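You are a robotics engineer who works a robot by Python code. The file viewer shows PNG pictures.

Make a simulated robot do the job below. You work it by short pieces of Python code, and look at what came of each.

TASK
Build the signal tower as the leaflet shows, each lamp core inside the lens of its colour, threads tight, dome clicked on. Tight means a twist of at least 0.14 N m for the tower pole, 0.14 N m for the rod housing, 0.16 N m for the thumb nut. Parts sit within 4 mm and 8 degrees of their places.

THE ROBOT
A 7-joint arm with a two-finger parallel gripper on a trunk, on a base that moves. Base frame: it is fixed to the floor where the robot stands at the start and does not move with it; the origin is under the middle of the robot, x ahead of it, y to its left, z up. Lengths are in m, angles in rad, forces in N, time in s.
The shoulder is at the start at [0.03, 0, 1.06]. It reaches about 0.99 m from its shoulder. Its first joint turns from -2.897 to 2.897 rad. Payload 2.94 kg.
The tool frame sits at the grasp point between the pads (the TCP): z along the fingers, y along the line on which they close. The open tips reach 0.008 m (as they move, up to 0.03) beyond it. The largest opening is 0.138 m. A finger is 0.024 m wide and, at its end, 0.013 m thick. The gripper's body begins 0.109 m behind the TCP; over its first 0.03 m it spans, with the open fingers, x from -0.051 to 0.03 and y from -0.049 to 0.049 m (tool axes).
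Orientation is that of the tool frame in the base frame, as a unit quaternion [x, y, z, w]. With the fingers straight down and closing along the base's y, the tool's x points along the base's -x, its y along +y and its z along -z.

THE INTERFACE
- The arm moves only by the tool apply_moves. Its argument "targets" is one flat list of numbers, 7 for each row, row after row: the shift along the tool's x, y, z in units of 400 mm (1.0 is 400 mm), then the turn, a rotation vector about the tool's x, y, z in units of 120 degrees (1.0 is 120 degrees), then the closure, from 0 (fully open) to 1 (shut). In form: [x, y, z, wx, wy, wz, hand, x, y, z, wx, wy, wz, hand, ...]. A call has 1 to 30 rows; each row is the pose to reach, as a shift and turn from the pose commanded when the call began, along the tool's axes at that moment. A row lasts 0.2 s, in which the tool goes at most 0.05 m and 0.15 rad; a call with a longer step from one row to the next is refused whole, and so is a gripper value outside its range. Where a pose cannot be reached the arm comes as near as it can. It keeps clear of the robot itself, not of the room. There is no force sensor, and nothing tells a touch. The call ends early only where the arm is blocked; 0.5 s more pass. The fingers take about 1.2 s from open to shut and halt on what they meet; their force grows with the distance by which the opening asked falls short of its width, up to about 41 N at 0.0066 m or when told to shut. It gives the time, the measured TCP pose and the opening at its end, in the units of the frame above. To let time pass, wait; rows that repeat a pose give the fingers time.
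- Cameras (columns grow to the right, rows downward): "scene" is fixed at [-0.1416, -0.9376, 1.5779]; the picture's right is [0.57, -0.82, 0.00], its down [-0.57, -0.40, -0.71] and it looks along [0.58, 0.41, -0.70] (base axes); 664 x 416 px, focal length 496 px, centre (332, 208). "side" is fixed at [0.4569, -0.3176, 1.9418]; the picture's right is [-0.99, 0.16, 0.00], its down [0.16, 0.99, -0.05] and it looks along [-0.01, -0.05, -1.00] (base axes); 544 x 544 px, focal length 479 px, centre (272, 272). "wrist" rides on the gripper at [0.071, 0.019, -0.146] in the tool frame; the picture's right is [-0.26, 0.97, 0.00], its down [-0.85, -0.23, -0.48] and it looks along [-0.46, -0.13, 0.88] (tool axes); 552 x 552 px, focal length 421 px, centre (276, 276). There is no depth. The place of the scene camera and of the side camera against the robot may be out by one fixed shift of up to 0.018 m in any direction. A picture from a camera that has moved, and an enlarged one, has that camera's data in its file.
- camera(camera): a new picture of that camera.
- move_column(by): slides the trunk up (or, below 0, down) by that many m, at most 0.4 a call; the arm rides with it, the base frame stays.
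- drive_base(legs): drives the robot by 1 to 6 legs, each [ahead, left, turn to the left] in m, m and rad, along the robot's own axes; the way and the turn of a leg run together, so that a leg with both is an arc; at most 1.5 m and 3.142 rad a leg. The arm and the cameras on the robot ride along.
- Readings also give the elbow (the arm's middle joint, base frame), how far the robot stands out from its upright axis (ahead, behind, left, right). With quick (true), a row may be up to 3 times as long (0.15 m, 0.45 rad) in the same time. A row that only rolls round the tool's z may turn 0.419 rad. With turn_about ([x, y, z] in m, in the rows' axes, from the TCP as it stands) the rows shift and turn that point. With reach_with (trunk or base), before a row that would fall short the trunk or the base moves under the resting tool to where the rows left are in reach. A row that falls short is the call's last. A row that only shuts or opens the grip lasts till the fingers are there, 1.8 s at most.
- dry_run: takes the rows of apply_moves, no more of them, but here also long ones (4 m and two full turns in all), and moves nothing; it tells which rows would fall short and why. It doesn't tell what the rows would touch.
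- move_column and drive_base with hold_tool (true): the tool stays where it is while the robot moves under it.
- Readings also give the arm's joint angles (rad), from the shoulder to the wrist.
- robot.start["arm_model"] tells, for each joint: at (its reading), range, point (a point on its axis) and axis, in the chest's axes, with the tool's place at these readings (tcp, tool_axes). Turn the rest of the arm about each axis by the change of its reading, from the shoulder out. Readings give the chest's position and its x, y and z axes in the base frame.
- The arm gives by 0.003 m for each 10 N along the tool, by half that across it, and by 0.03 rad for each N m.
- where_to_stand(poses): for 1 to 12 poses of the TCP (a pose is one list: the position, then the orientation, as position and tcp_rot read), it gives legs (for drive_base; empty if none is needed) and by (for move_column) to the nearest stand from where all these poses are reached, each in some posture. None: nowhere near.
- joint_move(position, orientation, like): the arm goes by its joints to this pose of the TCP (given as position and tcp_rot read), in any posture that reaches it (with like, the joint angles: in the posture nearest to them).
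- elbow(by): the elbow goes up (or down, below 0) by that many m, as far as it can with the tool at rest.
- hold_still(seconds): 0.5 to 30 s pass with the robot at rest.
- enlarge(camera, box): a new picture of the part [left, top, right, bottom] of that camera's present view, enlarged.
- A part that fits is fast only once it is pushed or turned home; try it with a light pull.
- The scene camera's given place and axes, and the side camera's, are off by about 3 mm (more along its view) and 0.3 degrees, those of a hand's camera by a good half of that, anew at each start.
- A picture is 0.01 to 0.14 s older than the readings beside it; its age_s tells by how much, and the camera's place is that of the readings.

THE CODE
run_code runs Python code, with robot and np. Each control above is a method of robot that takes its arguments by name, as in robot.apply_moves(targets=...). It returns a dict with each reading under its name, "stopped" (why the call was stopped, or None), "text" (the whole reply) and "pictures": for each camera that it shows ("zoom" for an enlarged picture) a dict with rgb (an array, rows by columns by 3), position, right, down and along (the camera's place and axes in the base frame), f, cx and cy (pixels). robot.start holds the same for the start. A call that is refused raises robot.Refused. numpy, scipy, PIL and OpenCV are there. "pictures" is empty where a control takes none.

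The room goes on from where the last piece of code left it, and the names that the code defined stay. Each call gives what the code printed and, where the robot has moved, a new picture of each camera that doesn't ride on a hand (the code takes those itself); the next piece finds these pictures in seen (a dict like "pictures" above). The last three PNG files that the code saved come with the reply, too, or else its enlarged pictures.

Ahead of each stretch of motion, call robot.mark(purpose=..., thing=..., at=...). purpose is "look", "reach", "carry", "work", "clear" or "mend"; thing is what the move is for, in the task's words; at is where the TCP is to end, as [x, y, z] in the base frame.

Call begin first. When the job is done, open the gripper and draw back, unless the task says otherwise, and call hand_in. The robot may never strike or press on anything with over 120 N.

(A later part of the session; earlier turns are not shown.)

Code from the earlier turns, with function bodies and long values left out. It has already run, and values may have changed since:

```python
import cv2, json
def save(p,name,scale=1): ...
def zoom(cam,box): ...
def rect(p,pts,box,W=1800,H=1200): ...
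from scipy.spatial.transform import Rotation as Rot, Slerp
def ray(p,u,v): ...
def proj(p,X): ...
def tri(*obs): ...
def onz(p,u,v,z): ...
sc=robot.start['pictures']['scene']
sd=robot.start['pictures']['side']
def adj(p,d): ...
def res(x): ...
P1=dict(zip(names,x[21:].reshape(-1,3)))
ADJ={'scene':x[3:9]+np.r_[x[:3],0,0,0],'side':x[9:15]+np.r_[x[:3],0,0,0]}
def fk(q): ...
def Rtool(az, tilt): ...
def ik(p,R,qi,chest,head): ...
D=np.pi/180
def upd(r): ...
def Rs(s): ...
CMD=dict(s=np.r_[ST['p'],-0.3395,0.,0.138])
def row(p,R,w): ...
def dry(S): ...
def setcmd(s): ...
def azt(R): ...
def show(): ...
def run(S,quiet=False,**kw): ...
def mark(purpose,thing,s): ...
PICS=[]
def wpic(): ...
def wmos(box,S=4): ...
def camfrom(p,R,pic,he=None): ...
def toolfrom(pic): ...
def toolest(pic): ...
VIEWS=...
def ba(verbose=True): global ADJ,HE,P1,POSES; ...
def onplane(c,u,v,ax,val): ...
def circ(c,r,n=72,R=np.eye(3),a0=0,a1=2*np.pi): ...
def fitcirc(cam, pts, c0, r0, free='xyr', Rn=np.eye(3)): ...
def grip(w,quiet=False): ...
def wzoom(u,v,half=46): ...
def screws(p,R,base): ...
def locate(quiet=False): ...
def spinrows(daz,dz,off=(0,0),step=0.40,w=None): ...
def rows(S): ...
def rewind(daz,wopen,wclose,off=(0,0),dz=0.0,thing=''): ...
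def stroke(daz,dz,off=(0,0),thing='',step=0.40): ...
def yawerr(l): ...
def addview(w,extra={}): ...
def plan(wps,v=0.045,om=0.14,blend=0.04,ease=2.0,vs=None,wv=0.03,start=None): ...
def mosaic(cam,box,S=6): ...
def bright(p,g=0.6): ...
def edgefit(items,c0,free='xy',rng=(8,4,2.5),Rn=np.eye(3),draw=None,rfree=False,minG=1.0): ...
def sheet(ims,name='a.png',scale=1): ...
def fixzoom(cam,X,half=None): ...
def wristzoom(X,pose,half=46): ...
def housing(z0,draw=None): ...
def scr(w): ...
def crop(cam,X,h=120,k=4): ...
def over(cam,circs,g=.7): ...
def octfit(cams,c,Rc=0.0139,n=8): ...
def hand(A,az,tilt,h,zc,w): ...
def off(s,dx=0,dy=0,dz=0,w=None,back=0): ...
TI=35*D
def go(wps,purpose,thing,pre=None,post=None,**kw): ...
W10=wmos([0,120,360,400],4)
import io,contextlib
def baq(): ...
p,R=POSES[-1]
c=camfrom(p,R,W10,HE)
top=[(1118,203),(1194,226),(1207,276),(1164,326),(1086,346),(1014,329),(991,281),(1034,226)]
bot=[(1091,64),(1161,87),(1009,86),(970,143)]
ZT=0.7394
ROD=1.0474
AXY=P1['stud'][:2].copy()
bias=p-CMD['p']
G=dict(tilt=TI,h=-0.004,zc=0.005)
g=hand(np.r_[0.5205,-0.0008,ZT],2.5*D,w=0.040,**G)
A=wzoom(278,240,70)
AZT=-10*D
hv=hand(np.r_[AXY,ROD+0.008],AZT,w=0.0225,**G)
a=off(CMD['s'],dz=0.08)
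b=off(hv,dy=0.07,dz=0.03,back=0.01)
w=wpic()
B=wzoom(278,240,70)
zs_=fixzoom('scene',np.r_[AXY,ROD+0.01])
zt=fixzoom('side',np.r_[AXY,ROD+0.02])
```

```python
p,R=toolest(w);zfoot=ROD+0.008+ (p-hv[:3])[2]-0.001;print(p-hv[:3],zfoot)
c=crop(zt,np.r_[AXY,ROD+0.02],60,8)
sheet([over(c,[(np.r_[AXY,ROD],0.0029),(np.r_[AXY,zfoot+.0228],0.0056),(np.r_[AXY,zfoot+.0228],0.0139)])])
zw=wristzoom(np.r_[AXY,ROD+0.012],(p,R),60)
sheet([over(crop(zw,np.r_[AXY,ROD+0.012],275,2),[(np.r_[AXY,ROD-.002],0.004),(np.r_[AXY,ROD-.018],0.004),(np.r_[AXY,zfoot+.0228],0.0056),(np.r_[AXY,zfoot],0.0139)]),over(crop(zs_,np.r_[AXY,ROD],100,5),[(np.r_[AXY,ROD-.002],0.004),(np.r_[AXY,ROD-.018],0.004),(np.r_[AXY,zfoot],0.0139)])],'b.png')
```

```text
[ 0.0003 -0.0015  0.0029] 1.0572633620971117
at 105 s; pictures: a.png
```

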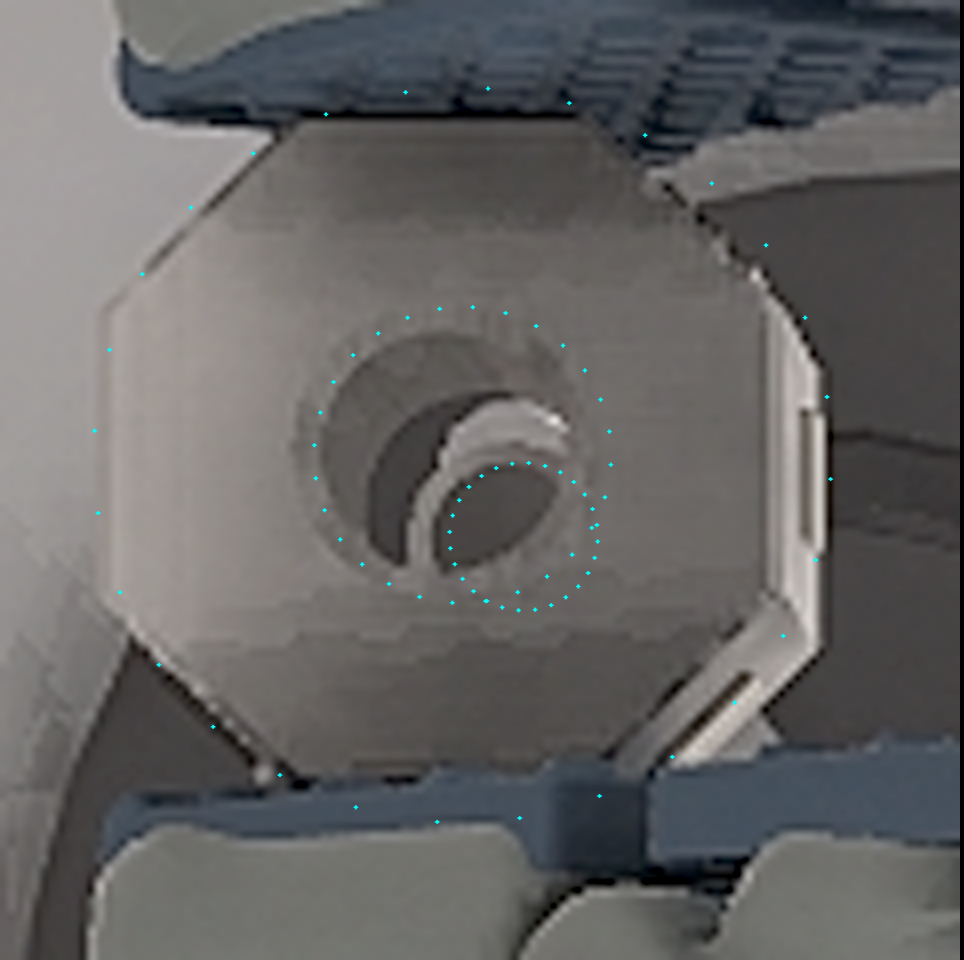

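View /workdir/runs/start0/b.png

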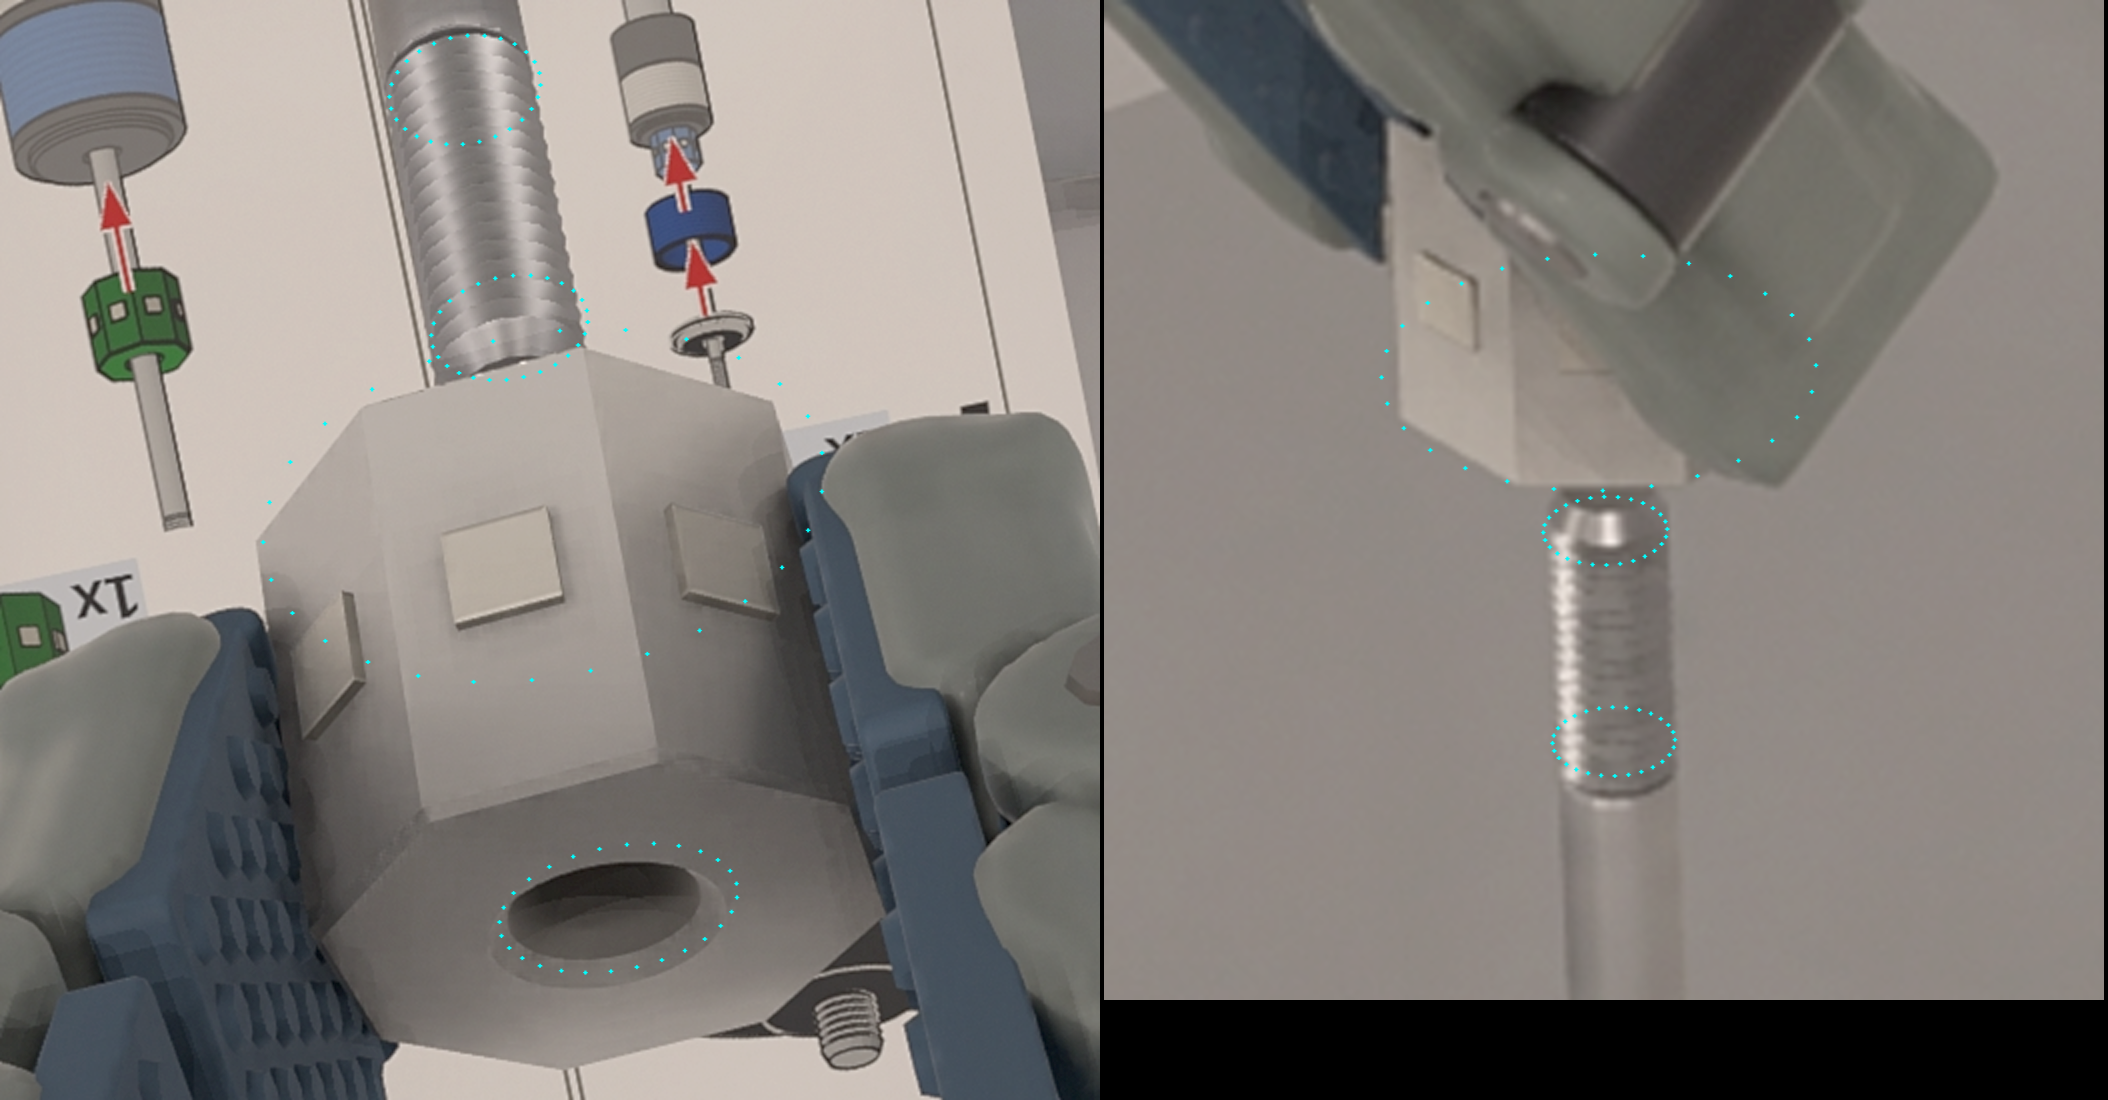

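```python
RODXY=AXY+[0.0006,-0.0001]
s=off(CMD['s'],dx=-0.0003,dz=-0.024);b0=p-CMD['p']
go([s],"carry","white lamp core",v=0.008,ease=1.5)
w=wpic();p,R=toolest(w);print('tool-cmd',p-CMD['p']);C_=wzoom(278,240,70)
def diffpic(A,B):
    a=A['rgb'][150:330,200:360].mean(2).astype(np.float32);b=B['rgb'][150:330,200:360].mean(2).astype(np.float32)
    return cv2.phaseCorrelate(a,b)
print(diffpic(B,C_))
if (p-CMD['p'])[2]<b0[2]+0.002:
    s=hand(np.r_[AXY,0.8457],AZT,w=0.0225,**G);s[:2]=CMD['s'][:2];s[2]-=0.0018
    go([off(s,dz=0.012),s],"carry","white lamp core",vs=[0.03,0.008],blend=0.01)
    w=wpic();p,R=toolest(w);print('tool-cmd',p-CMD['p'])
    sheet([C_['rgb'],wzoom(278,240,70)['rgb'],w['rgb']]);save(fixzoom('scene',np.r_[AXY,0.85]),'b.png',2)
```

```text
t 106.6 p [ 0.49   -0.4018  1.0673] dp(mm) [ 1.4 -0.8  1.3] dr(mrad) [ 2.7 -1.1 -0.9] az -10.0 w 0.0261 q [-1.299 -0.188 -1.019  2.145 -0.414  0.511  0.375] chest z 1.0616
tool-cmd [ 0.0014 -0.0013  0.0012]
((0.005650884927561606, 0.06783848852076346), 0.9869022830327352)
t 109.4 p [ 0.4894 -0.402   0.8816] dp(mm) [ 0.8 -1.   2.1] dr(mrad) [ 2.7 -1.1 -0.9] az -10.0 w 0.0261 q [-0.799  0.353 -0.686  2.375  2.175  0.239 -2.072] chest z 1.0616
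tool-cmd [-0.     -0.0009  0.0021]
at 109 s; pictures: scene, side, a.png, b.png
```

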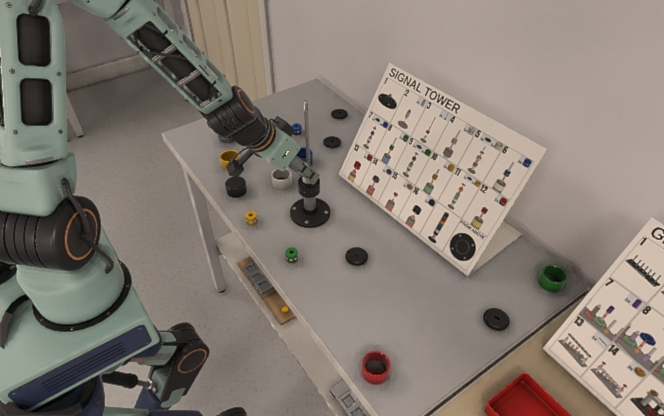

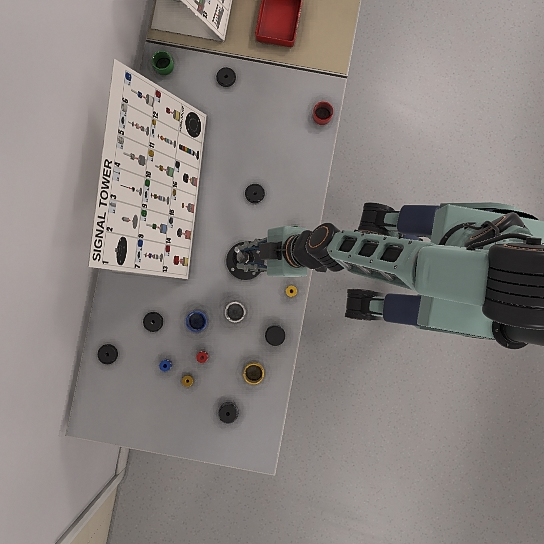

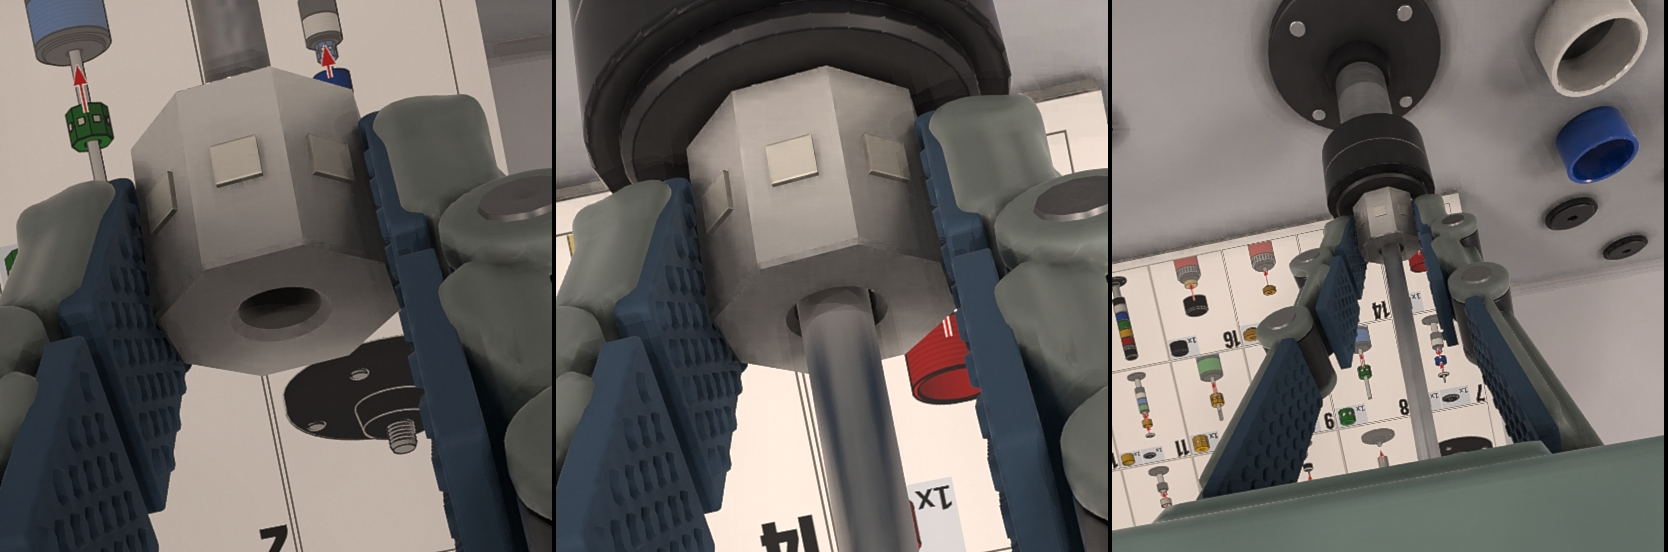

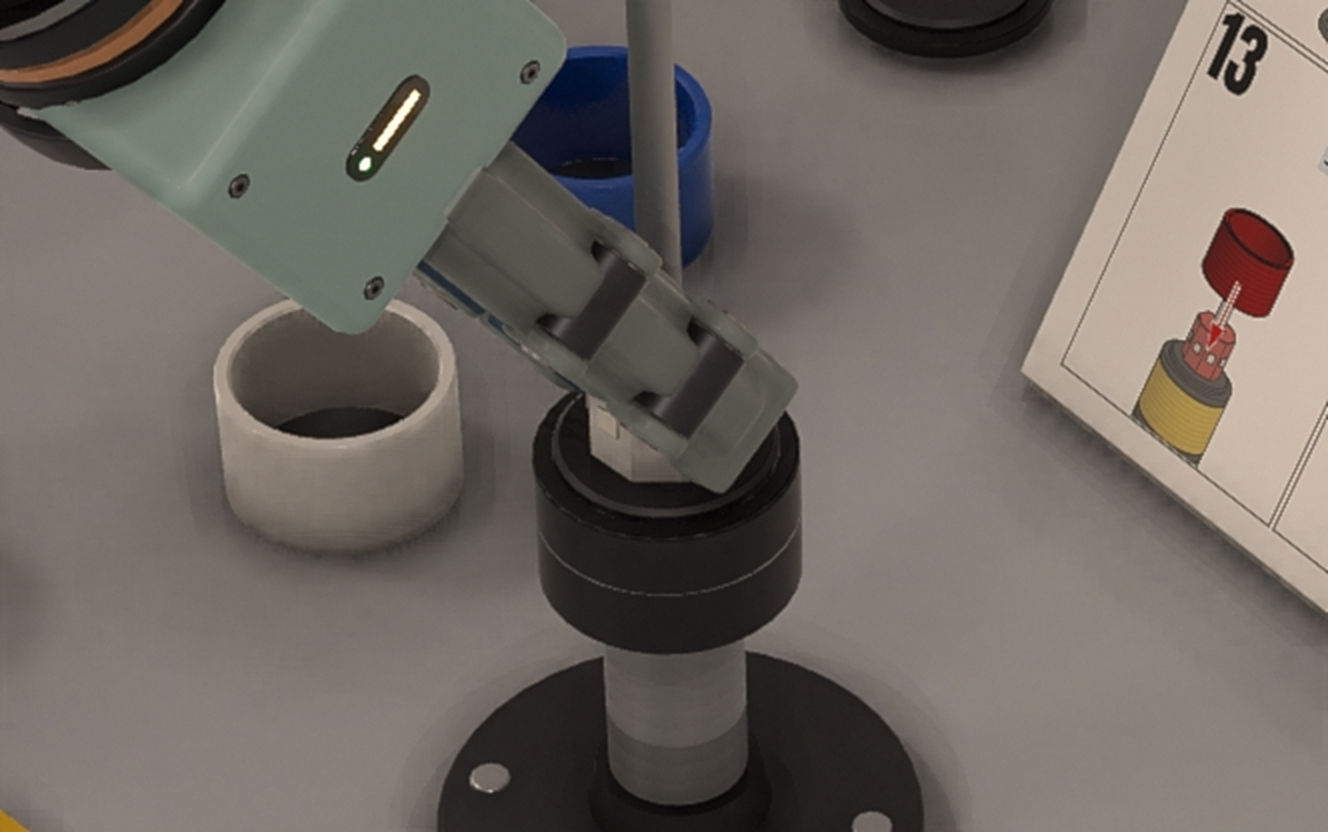

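```python
p,R=locate();addview(PICS[-1])
GL=dict(tilt=TI,h=-0.004,zc=0.008)
B0=np.array([0.0008,-0.001,0.0015])
def topre(key,az,Gp,wopen,thing,wrel,via=(),dz=0.04,back=0.015,backoff=0.06,up=0.015,blend=None):
    g=hand(np.r_[P1[key][:2],ZT],az,w=wopen,**Gp);g[:3]-=B0;pre=off(g,dz=dz,back=back)
    s0=off(CMD['s'],w=wrel);mark("clear",LAST[0],s0);run([s0],quiet=True)
    a=off(s0,dz=up,back=backoff)
    wps=[a]+[v(pre) if callable(v) else v for v in via]+[pre]
    go(wps,"reach",thing,vs=[0.03]+[0.045]*(len(wps)-2)+[0.035 if via else 0.045],blend=blend or [0.02]+[0.08]*len(via))
    LAST[0]=thing
    w=wpic();w['pose']=toolest(w);return w
LAST=['white lamp core']
w=topre('wlens',4*D,GL,0.068,'white lens',0.042,via=[lambda pre:off(pre,dz=0.055,back=0.04)])
RI,RO,HL=0.02172,0.02475,0.030
def lensfit(cams,c0,free='xy',draw=None,rng=(20,8,3),**kw):
    return edgefit([(c,[(HL,RI,0,356,0)]) for c in cams],c0,free,rng=rng,draw=draw,minG=3,**kw)
dr_=[];c0=np.r_[P1['wlens'][:2],ZT];zw=wristzoom(c0+[0,0,.02],w['pose'],75)
print(lensfit([zw],c0,draw=dr_),lensfit([zw],c0,'xyz'),c0,w['pose'][0]-CMD['p']);sheet(dr_+[w['rgb']],scale=1.5)
```

```text
loc [('s1', np.float64(1.03)), ('s2', np.float64(1.04)), ('s3', np.float64(1.04)), ('s4', np.float64(1.04))] cost 1.3 p [ 0.4887 -0.4013  0.881 ] -cmd(mm) [ 0.06 -0.34  1.47] rot(mrad) [ 4.7 -2.1  0.5]
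t 112.2 p [ 0.5192 -0.2835  0.8178] dp(mm) [ 1.3 -0.4  1.3] dr(mrad) [4.3 1.1 2.9] az 4.0 w 0.0683 q [-1.021  0.62  -0.684  2.302  2.361  0.422 -2.159] chest z 1.0613
(array([ 0.5469, -0.2825,  0.7394]), {'n': 88, 'inl': 42, 'med': 1.3, 'dr': 0.0}) (array([ 0.5483, -0.2825,  0.7382]), {'n': 87, 'inl': 86, 'med': 0.24, 'dr': 0.0}) [ 0.5463 -0.2822  0.7394] [ 0.0005 -0.0008  0.0015]
at 112 s; pictures: scene, side, a.png
```

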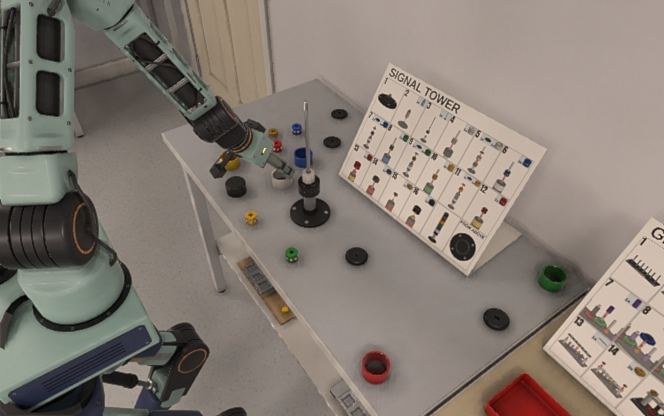

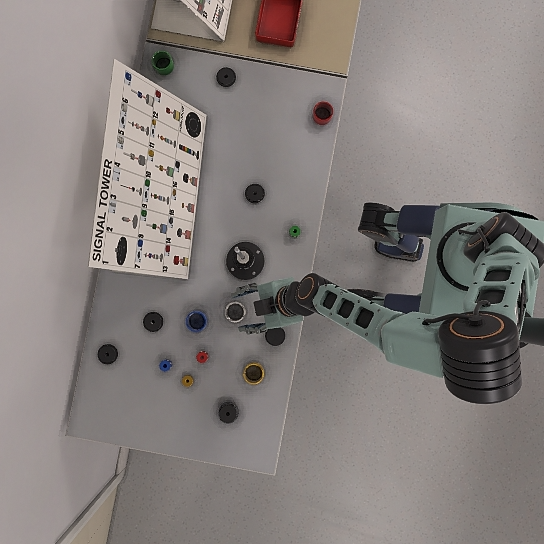

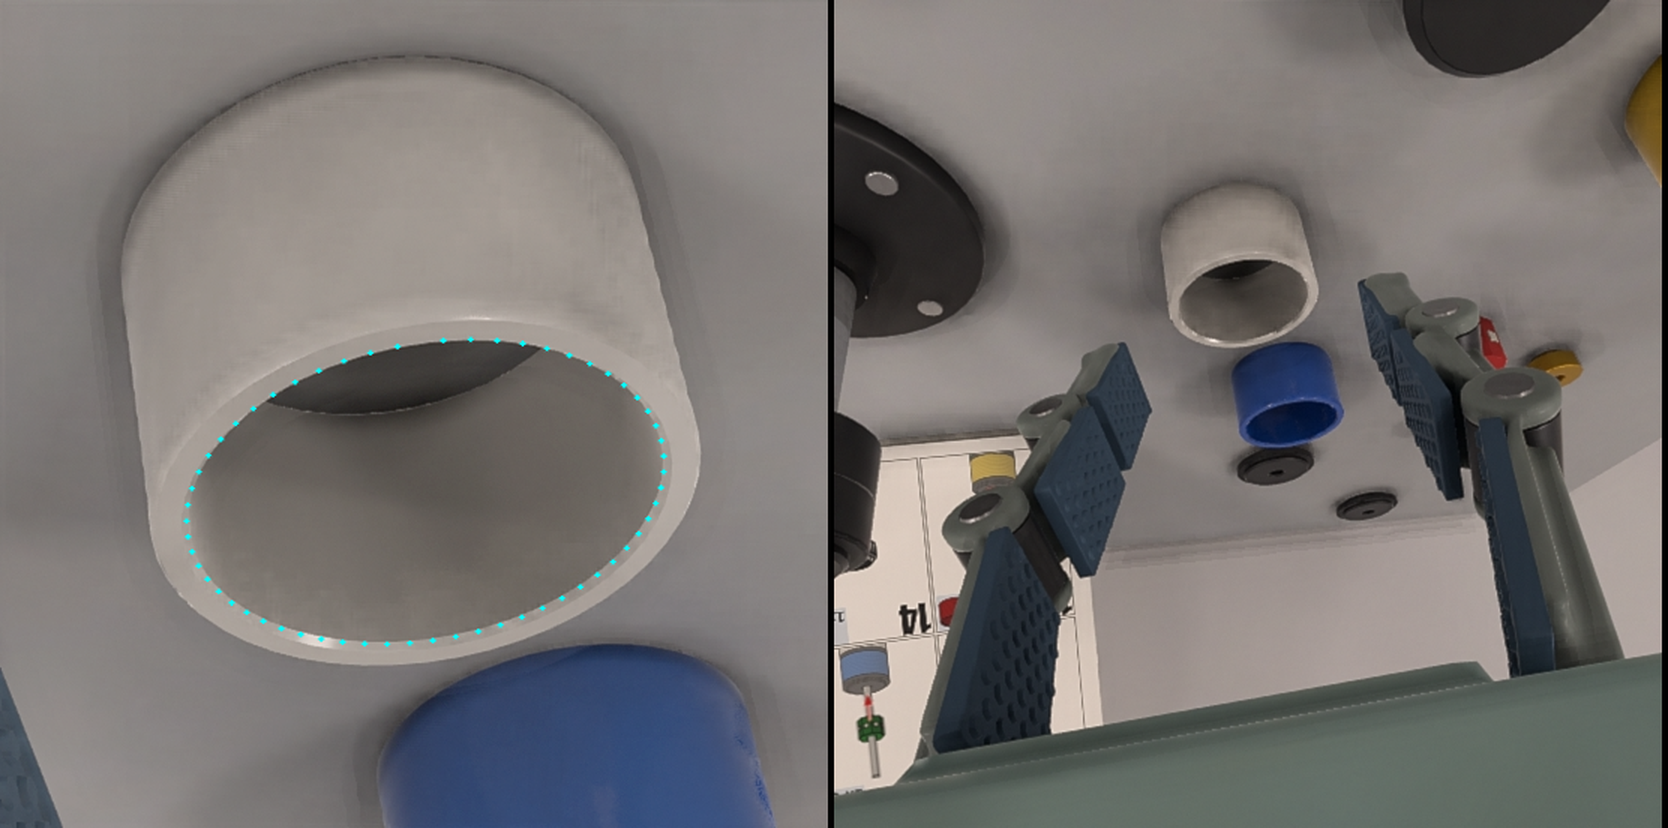

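```python
def boxpts(x0,x1,y0,y1,z0,z1,d=0.008):
    g=[np.linspace(a,b,max(2,int(abs(b-a)/d)+1)) for a,b in((x0,x1),(y0,y1),(z0,z1))];P=np.stack(np.meshgrid(*g),-1).reshape(-1,3)
    m=np.zeros(len(P),bool)
    for k in range(3):m|=(P[:,k]==g[k][0])|(P[:,k]==g[k][-1])
    return P[m]
BODY=np.vstack([boxpts(-.051,.03,-.049,.049,-.19,-.109),boxpts(.058,.11,-.005,.05,-.19,-.135)]+[circ(np.array([0,0,z]),.052,24) for z in np.arange(-.19,-.33,-.015)])
def handpts(w):
    h=w/2;f=np.vstack([boxpts(-.012,.012,h,h+.013,0,.029,.006),boxpts(-.016,.016,h+.002,h+.022,-.065,0),boxpts(-.014,.014,min(h,.025),max(h+.02,.04),-.109,-.065)])
    return np.vstack([f,f*[1,-1,1],BODY])
SIZE={'core':(0.014,0.023),'lens':(0.025,0.030),'disc':(0.025,0.010),'cap':(0.025,0.026),'nut':(0.014,0.014),'dome':(0.025,0.031)}
def kind(k):return 'core' if k.endswith('core') else 'lens' if k.endswith('lens') else 'disc' if k in('dA','dB','dC','dD') else k
LEFT=['wlens','dA','dB','dC','dD','bcore','blens','gcore','glens','ycore','ylens','rcore','rlens','cap','nut','dome']
TOP=[0.8457]
LF=np.array([tri((adj(sc,ADJ['scene']),*a),(adj(sd,ADJ['side']),*b))[0] for a,b in zip([(389,63),(547,149),(469,276),(338,174)],[(89,267),(114,59),(207,115),(188,279)])])
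uu,vv=[x.ravel()[:,None] for x in np.meshgrid(np.linspace(0,1,45),np.linspace(0,1,32))]
LFP=(LF[0]*(1-uu)+LF[1]*uu)*(1-vv)+(LF[3]*(1-uu)+LF[2]*uu)*vv
from scipy.spatial import cKDTree
LFT=cKDTree(LFP)
def dcyl(P,xy,r,z0,z1):
    a=np.hypot(P[:,0]-xy[0],P[:,1]-xy[1])-r;b=np.maximum(z0-P[:,2],P[:,2]-z1)
    return np.where((a<0)&(b<0),np.maximum(a,b),np.hypot(np.maximum(a,0),np.maximum(b,0))).min()
def clear(S,held=None,Gp=None,skip=(),lim=0.02):
    S=np.vstack([CMD['s'],S]);S=np.array([S[i]*(1-u)+S[i+1]*u for i in range(len(S)-1) for u in(.33,.67,1)]);out={}
    def note(k,d,i):
        if d<out.get(k,(9,))[0]:out[k]=(d,i)
    for i,s in enumerate(S):
        P=s[:3]+handpts(s[5])@Rs(s).T;sets=[('hand',P)]
        if held:
            A=s[:3]-hand(np.zeros(3),s[3],w=0,**Gp)[:3];r,h=SIZE[held];sets.append(('part',np.vstack([circ(A,r,32),circ(A+[0,0,h],r,32)])))
        for nm,P in sets:
            if nm=='hand' or np.linalg.norm(A[:2]-AXY)>0.004:
                note(nm+'-rod',dcyl(P,AXY,.004,.8,ROD),i);note(nm+'-tower',dcyl(P,AXY,.025,.74,TOP[0]),i)
            note(nm+'-leaflet',LFT.query(P)[0].min(),i)
            if nm=='hand':note('hand-table',P[:,2].min()-ZT,i)
            for k in LEFT:
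                if k not in skip:note(nm+'-'+k,dcyl(P,P1[k][:2],SIZE[kind(k)][0],ZT,ZT+SIZE[kind(k)][1]),i)
    return {k:(round(float(d)*1e3),i//3) for k,(d,i) in out.items() if d<lim}
def go(wps,purpose,thing,pre=None,post=None,held=None,Gp=None,skip=(),check=False,**kw):
    start=None if pre is None else np.array(pre[-1])
    S=plan(wps,start=start,**kw)
    if pre is not None:S=np.vstack([pre,S])
    if post is not None:S=np.vstack([S,post])
    t=dry(S);cl=clear(S,held,Gp,skip);print(' ',purpose,thing,len(S),'rows; clearances',cl)
    if 'every row' not in t:print(t);raise RuntimeError('dry')
    if any(d<(0 if k in('hand-table','hand-tower') else 5) for k,(d,i) in cl.items()):raise RuntimeError('clearance')
    if check:return S
    mark(purpose,thing,S[-1]);run(S);return S
print(edgefit([(zw,[(0.0295,RI,0,356,0)])],np.r_[0.5468,-0.2825,ZT],'xy',rng=(6,3),rfree=True,minG=3))
bias=w['pose'][0]-CMD['p']
g=hand(np.r_[0.5465,-0.2824,ZT],4*D,w=0.064,**GL);g[:3]-=bias
go([g],"reach","white lens",v=0.02,post=[off(g,w=0.0465)],skip=['wlens'])
LEFT.remove('wlens')
def over_rod(Gp,zend,az,w,side,zover=0.03):
    top=hand(np.r_[AXY,ROD+zover],az,w=w,**Gp);top[:3]-=B0
    end=hand(np.r_[AXY,zend],az,w=w,**Gp);end[:3]-=B0
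    return top,end
AZT=5*D
top,end=over_rod(GL,0.8457+0.003,AZT,0.0465,1)
a=off(top,dx=0.01,dy=0.085,dz=0.005)
S=go([a,top,end],"carry","white lens",held='lens',Gp=GL,vs=[0.045,0.035,0.04],blend=[0.05,0.03],check=True)
```

```text
(array([ 0.5474, -0.2825,  0.7394]), {'n': 87, 'inl': 86, 'med': 0.22, 'dr': np.float64(-0.12)})
  reach white lens 6 rows; clearances {'hand-table': (7, 5)}
t 114.3 p [ 0.5351 -0.2828  0.7784] dp(mm) [ 1.7 -0.3  1.8] dr(mrad) [4.3 1.1 2.9] az 4.0 w 0.0502 q [-1.005  0.775 -0.67   2.238  2.428  0.506 -2.159] chest z 1.0613
  carry white lens 18 rows; clearances {'hand-rod': (18, 13), 'hand-tower': (10, 17), 'hand-table': (10, 0), 'part-rod': (18, 11)}
at 114 s; pictures: scene, side
```

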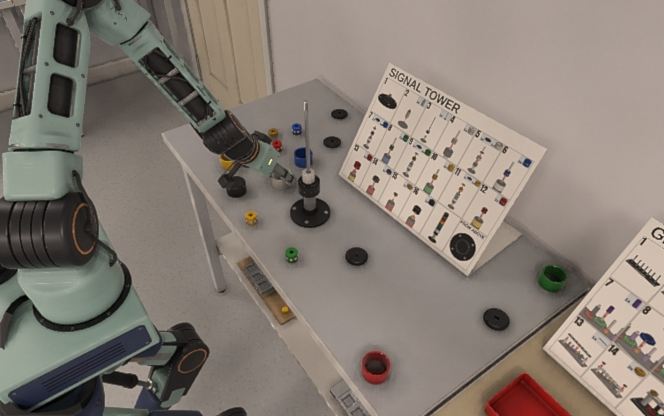

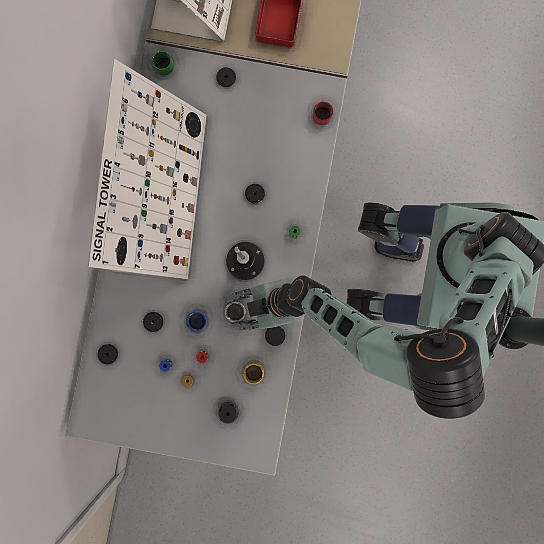

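```python
def carry_lens(thing,a,zseat,w,az=None,extra=()):
    az=AZT if az is None else az
    top,end=over_rod(GL if TI==CMD['s'][4] else dict(GL,tilt=CMD['s'][4]),zseat+0.003+0.003,az,w,1,0.035)
    Gp=dict(GL,tilt=CMD['s'][4])
    wps=list(extra)+[a(top),top,off(top,dz=-0.045),off(end,dz=0.03),end]
    go(wps,"carry",thing,held='lens',Gp=Gp,vs=[0.045]*len(extra)+[0.045,0.03,0.025,0.04,0.018],blend=[0.06]*len(extra)+[0.05,0.02,0.02,0.02])
    p,R=locate();return p,R
SEAT=0.8427
p,R=carry_lens('white lens',lambda t:off(t,dx=0.01,dy=0.085,dz=0.003),SEAT,0.0465)
def lens_now(p,R,Gp,draw=None):
    A=p-hand(np.zeros(3),CMD['s'][3],w=0,**Gp)[:3]
    zw=wristzoom(A+[0,0,.015],(p,R),85);zt=fixzoom('side',A+[0,0,.03])
    c,i=edgefit([(zw,[(0.0295,0.0216,0,356,0)])],A,'xyz',rng=(20,8,3),minG=3,draw=draw)
    c2,i2=edgefit([(zt,[(0.0295,0.0216,0,356,0)])],c,'xy',rng=(6,3,2),minG=3,draw=draw)
    print('  lens by wrist',((c-np.r_[AXY,0])*1e3).round(2),i,'overhead',((c2[:2]-AXY)*1e3).round(2),i2,'nominal',((A-np.r_[AXY,0])*1e3).round(2));return c,c2
dr_=[];c,c2=lens_now(p,R,GL,dr_);sheet(dr_,scale=1.5)
```

```text
carry white lens 21 rows; clearances {'hand-rod': (18, 18), 'hand-tower': (10, 20), 'hand-table': (10, 0)}
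t 119.3 p [ 0.4898 -0.4058  0.8854] dp(mm) [ 0.8 -1.5 -0.4] dr(mrad) [-2.4  0.8  0.1] az 5.0 w 0.0502 q [-2.578 -0.351 -2.47   2.342 -0.286 -0.051 -0.119] chest z 1.0613
  loc [('s2', np.float64(1.02)), ('s3', np.float64(1.04))] cost 0.4 p [ 0.4894 -0.4049  0.8863] -cmd(mm) [ 0.44 -0.55  0.42] rot(mrad) [-0.1  2.  -0.4]
  lens by wrist [ -4.68   0.42 850.71] {'n': 81, 'inl': 71, 'med': 0.35, 'dr': 0.0} overhead [-4.34  0.73] {'n': 47, 'inl': 32, 'med': 0.82, 'dr': 0.0} nominal [ -0.36   0.45 847.62]
at 119 s; pictures: scene, side, a.png
```

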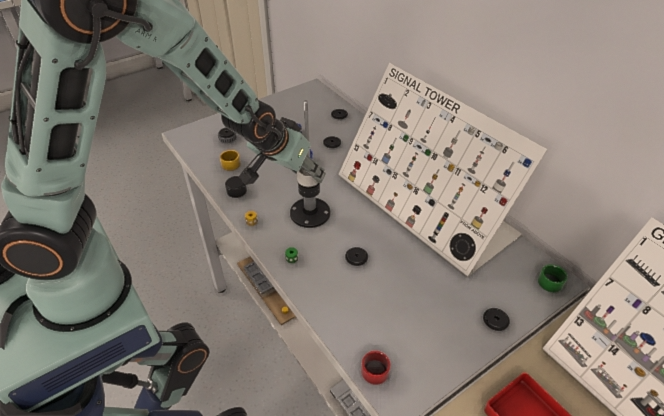

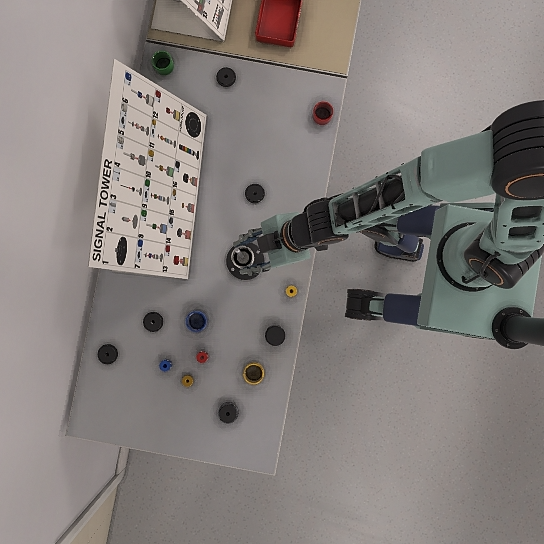

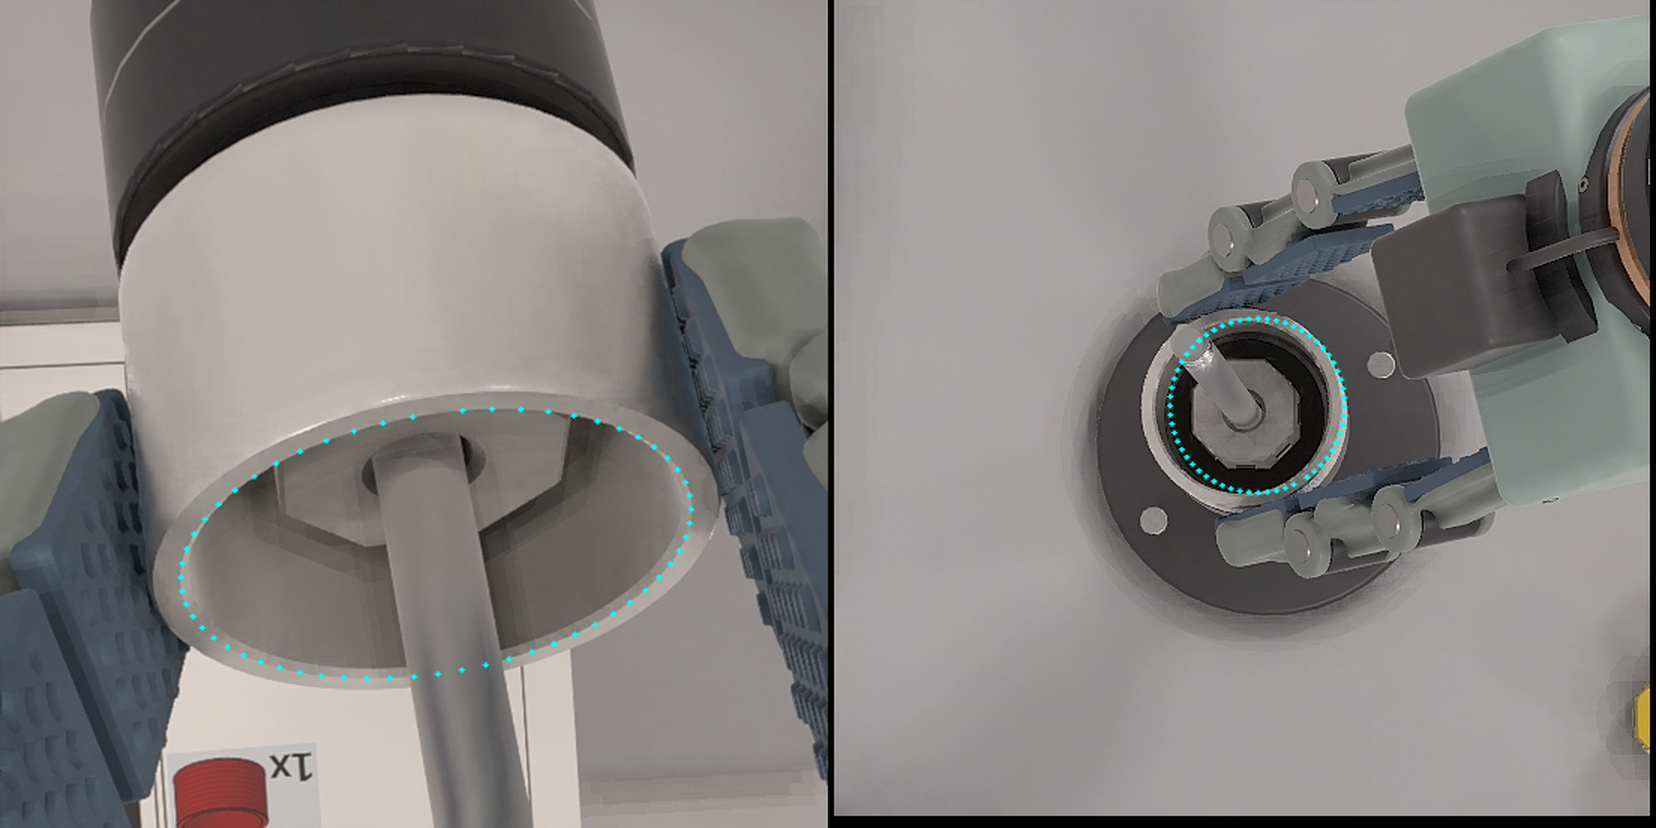

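```python
def lens_now(p,R,Gp,draw=None):
    A=p-hand(np.zeros(3),CMD['s'][3],w=0,**Gp)[:3]
    zw=wristzoom(A+[0,0,.015],(p,R),85);zt=fixzoom('side',A+[0,0,.03])
    aw=[(0.0295,0.0216,-70,70,0),(0.0003,0.0247,-60,60,0),(0.0295,0.0249,125,235,0)]
    c,i=edgefit([(zw,aw)],A,'xy',rng=(16,6,3),minG=3)
    c,i=edgefit([(zw,aw)],c,'xyz',rng=(4,3),minG=3,draw=draw)
    c2,i2=edgefit([(zt,[(0.0298,0.0247,100,260,0),(0.0298,0.0218,0,356,0)])],A,'xy',rng=(3.5,2.5,2),minG=3,draw=draw)
    print('  lens by wrist',((c-np.r_[AXY,0])*1e3).round(2),i,'overhead',((c2[:2]-AXY)*1e3).round(2),i2,'nominal',((A-np.r_[AXY,0])*1e3).round(2));return c,c2
dr_=[];c,c2=lens_now(p,R,GL,dr_);sheet(dr_,scale=1.5)
print(edgefit([(zw,[(0.0295,0.0216,-70,70,0),(0.0003,0.0247,-60,60,0),(0.0295,0.0249,125,235,0)])],np.r_[0.5468,-0.2825,ZT],'xyz',rng=(6,3),minG=3))
zt=fixzoom('side',np.r_[AXY,0.9]);sheet([over(crop(zt,np.r_[AXY,0.9],100,5),[(np.r_[RODXY,ROD],0.0029),(np.r_[AXY,0.8457+.0228],0.0056)])],'b.png')
```

```text
lens by wrist [ -1.54   0.32 848.58] {'n': 86, 'inl': 84, 'med': 0.21, 'dr': 0.0} overhead [-0.36  0.13] {'n': 122, 'inl': 103, 'med': 0.54, 'dr': 0.0} nominal [ -0.36   0.45 847.62]
(array([ 0.5456, -0.2824,  0.7411]), {'n': 91, 'inl': 76, 'med': 0.38, 'dr': 0.0})
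at 119 s; pictures: a.png, b.png
```

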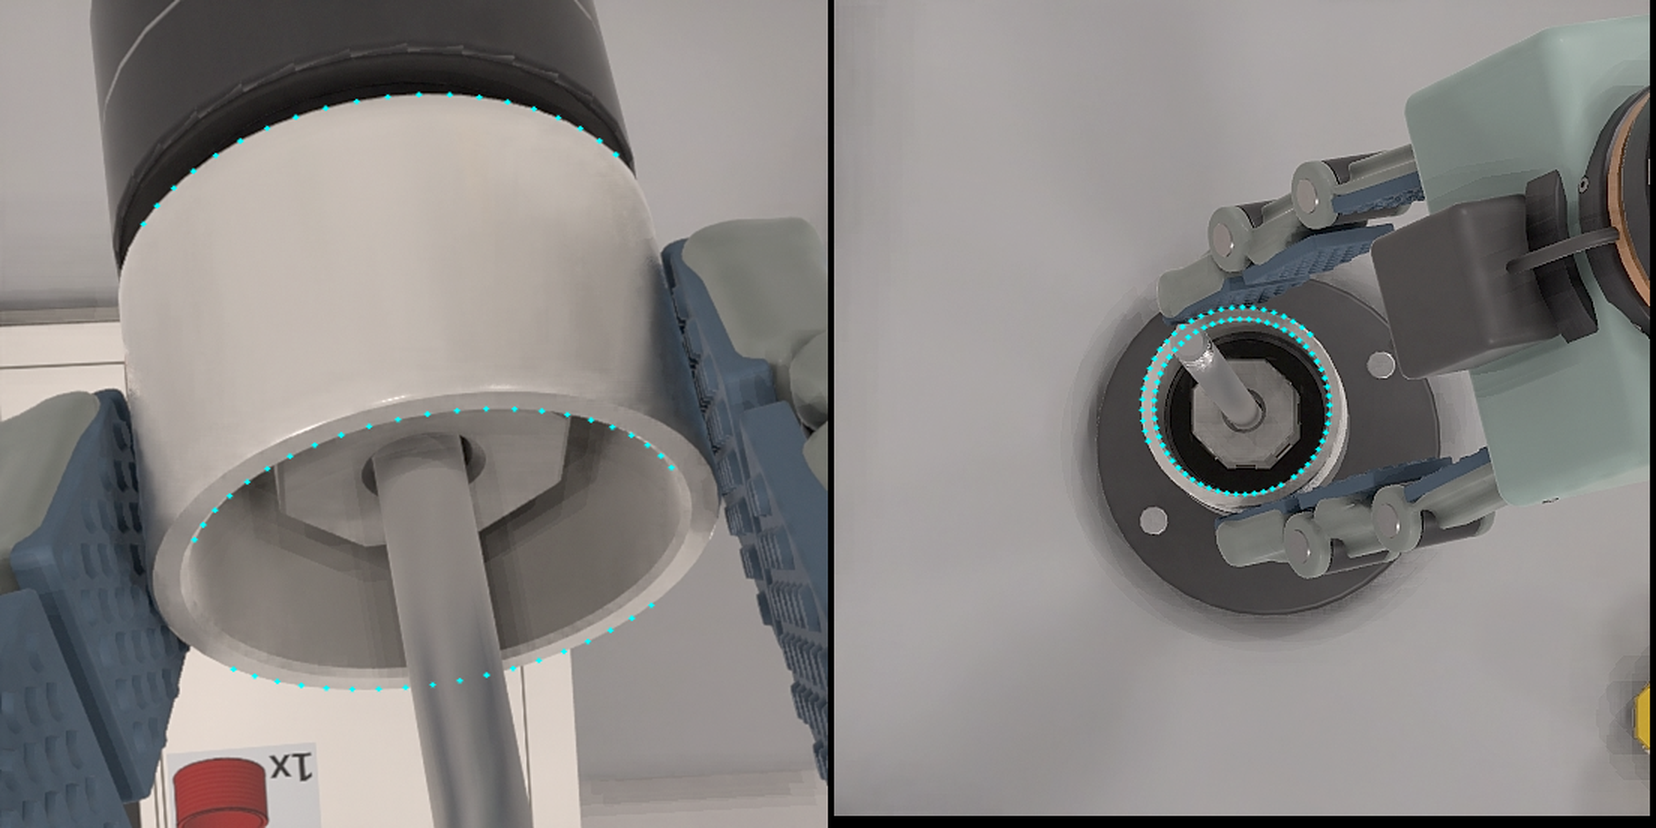

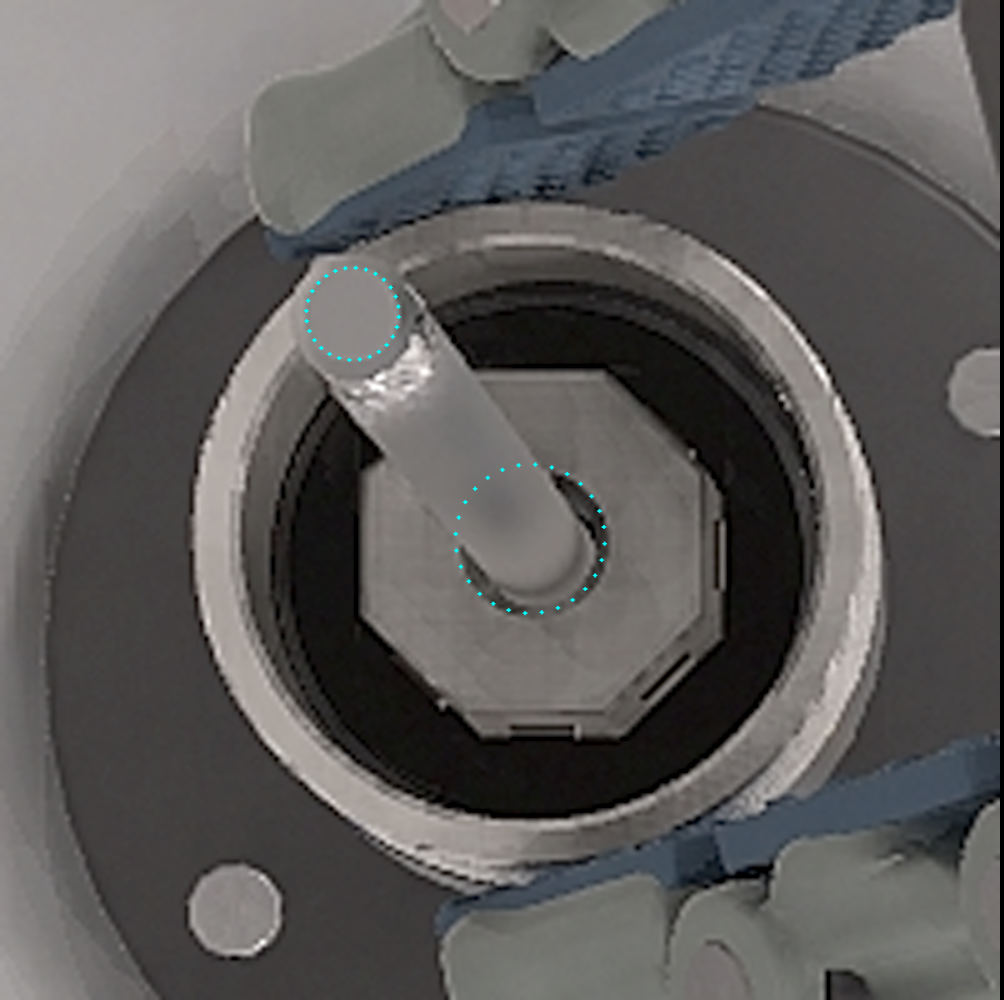

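```python
s=off(CMD['s'],dx=0.0004,dy=-0.0001,dz=-0.0069)
go([s],"carry","white lens",held='lens',Gp=GL,v=0.004,ease=1)
p,R=locate();dr_=[];c,c2=lens_now(p,R,GL,dr_);sheet([dr_[0],fixzoom('scene',np.r_[AXY,0.85])['rgb']],scale=1.5)
```

```text
carry white lens 3 rows; clearances {'hand-rod': (18, 0), 'hand-tower': (3, 2)}
t 120.2 p [ 0.4905 -0.4049  0.8807] dp(mm) [ 1.1 -0.5  1.8] dr(mrad) [ 0.1  0.9 -1.2] az 5.0 w 0.0502 q [-2.609 -0.363 -2.503  2.344 -0.281 -0.07  -0.126] chest z 1.0613
  loc [('s2', np.float64(1.02)), ('s3', np.float64(1.04))] cost 0.7 p [ 0.4898 -0.4047  0.8805] -cmd(mm) [ 0.42 -0.25  1.58] rot(mrad) [ 0.1  0.4 -1.2]
  lens by wrist [ -1.12   0.51 842.85] {'n': 86, 'inl': 85, 'med': 0.22, 'dr': 0.0} overhead [-0.04  0.33] {'n': 121, 'inl': 112, 'med': 0.53, 'dr': 0.0} nominal [  0.02   0.65 841.88]
at 120 s; pictures: scene, side, a.png
```

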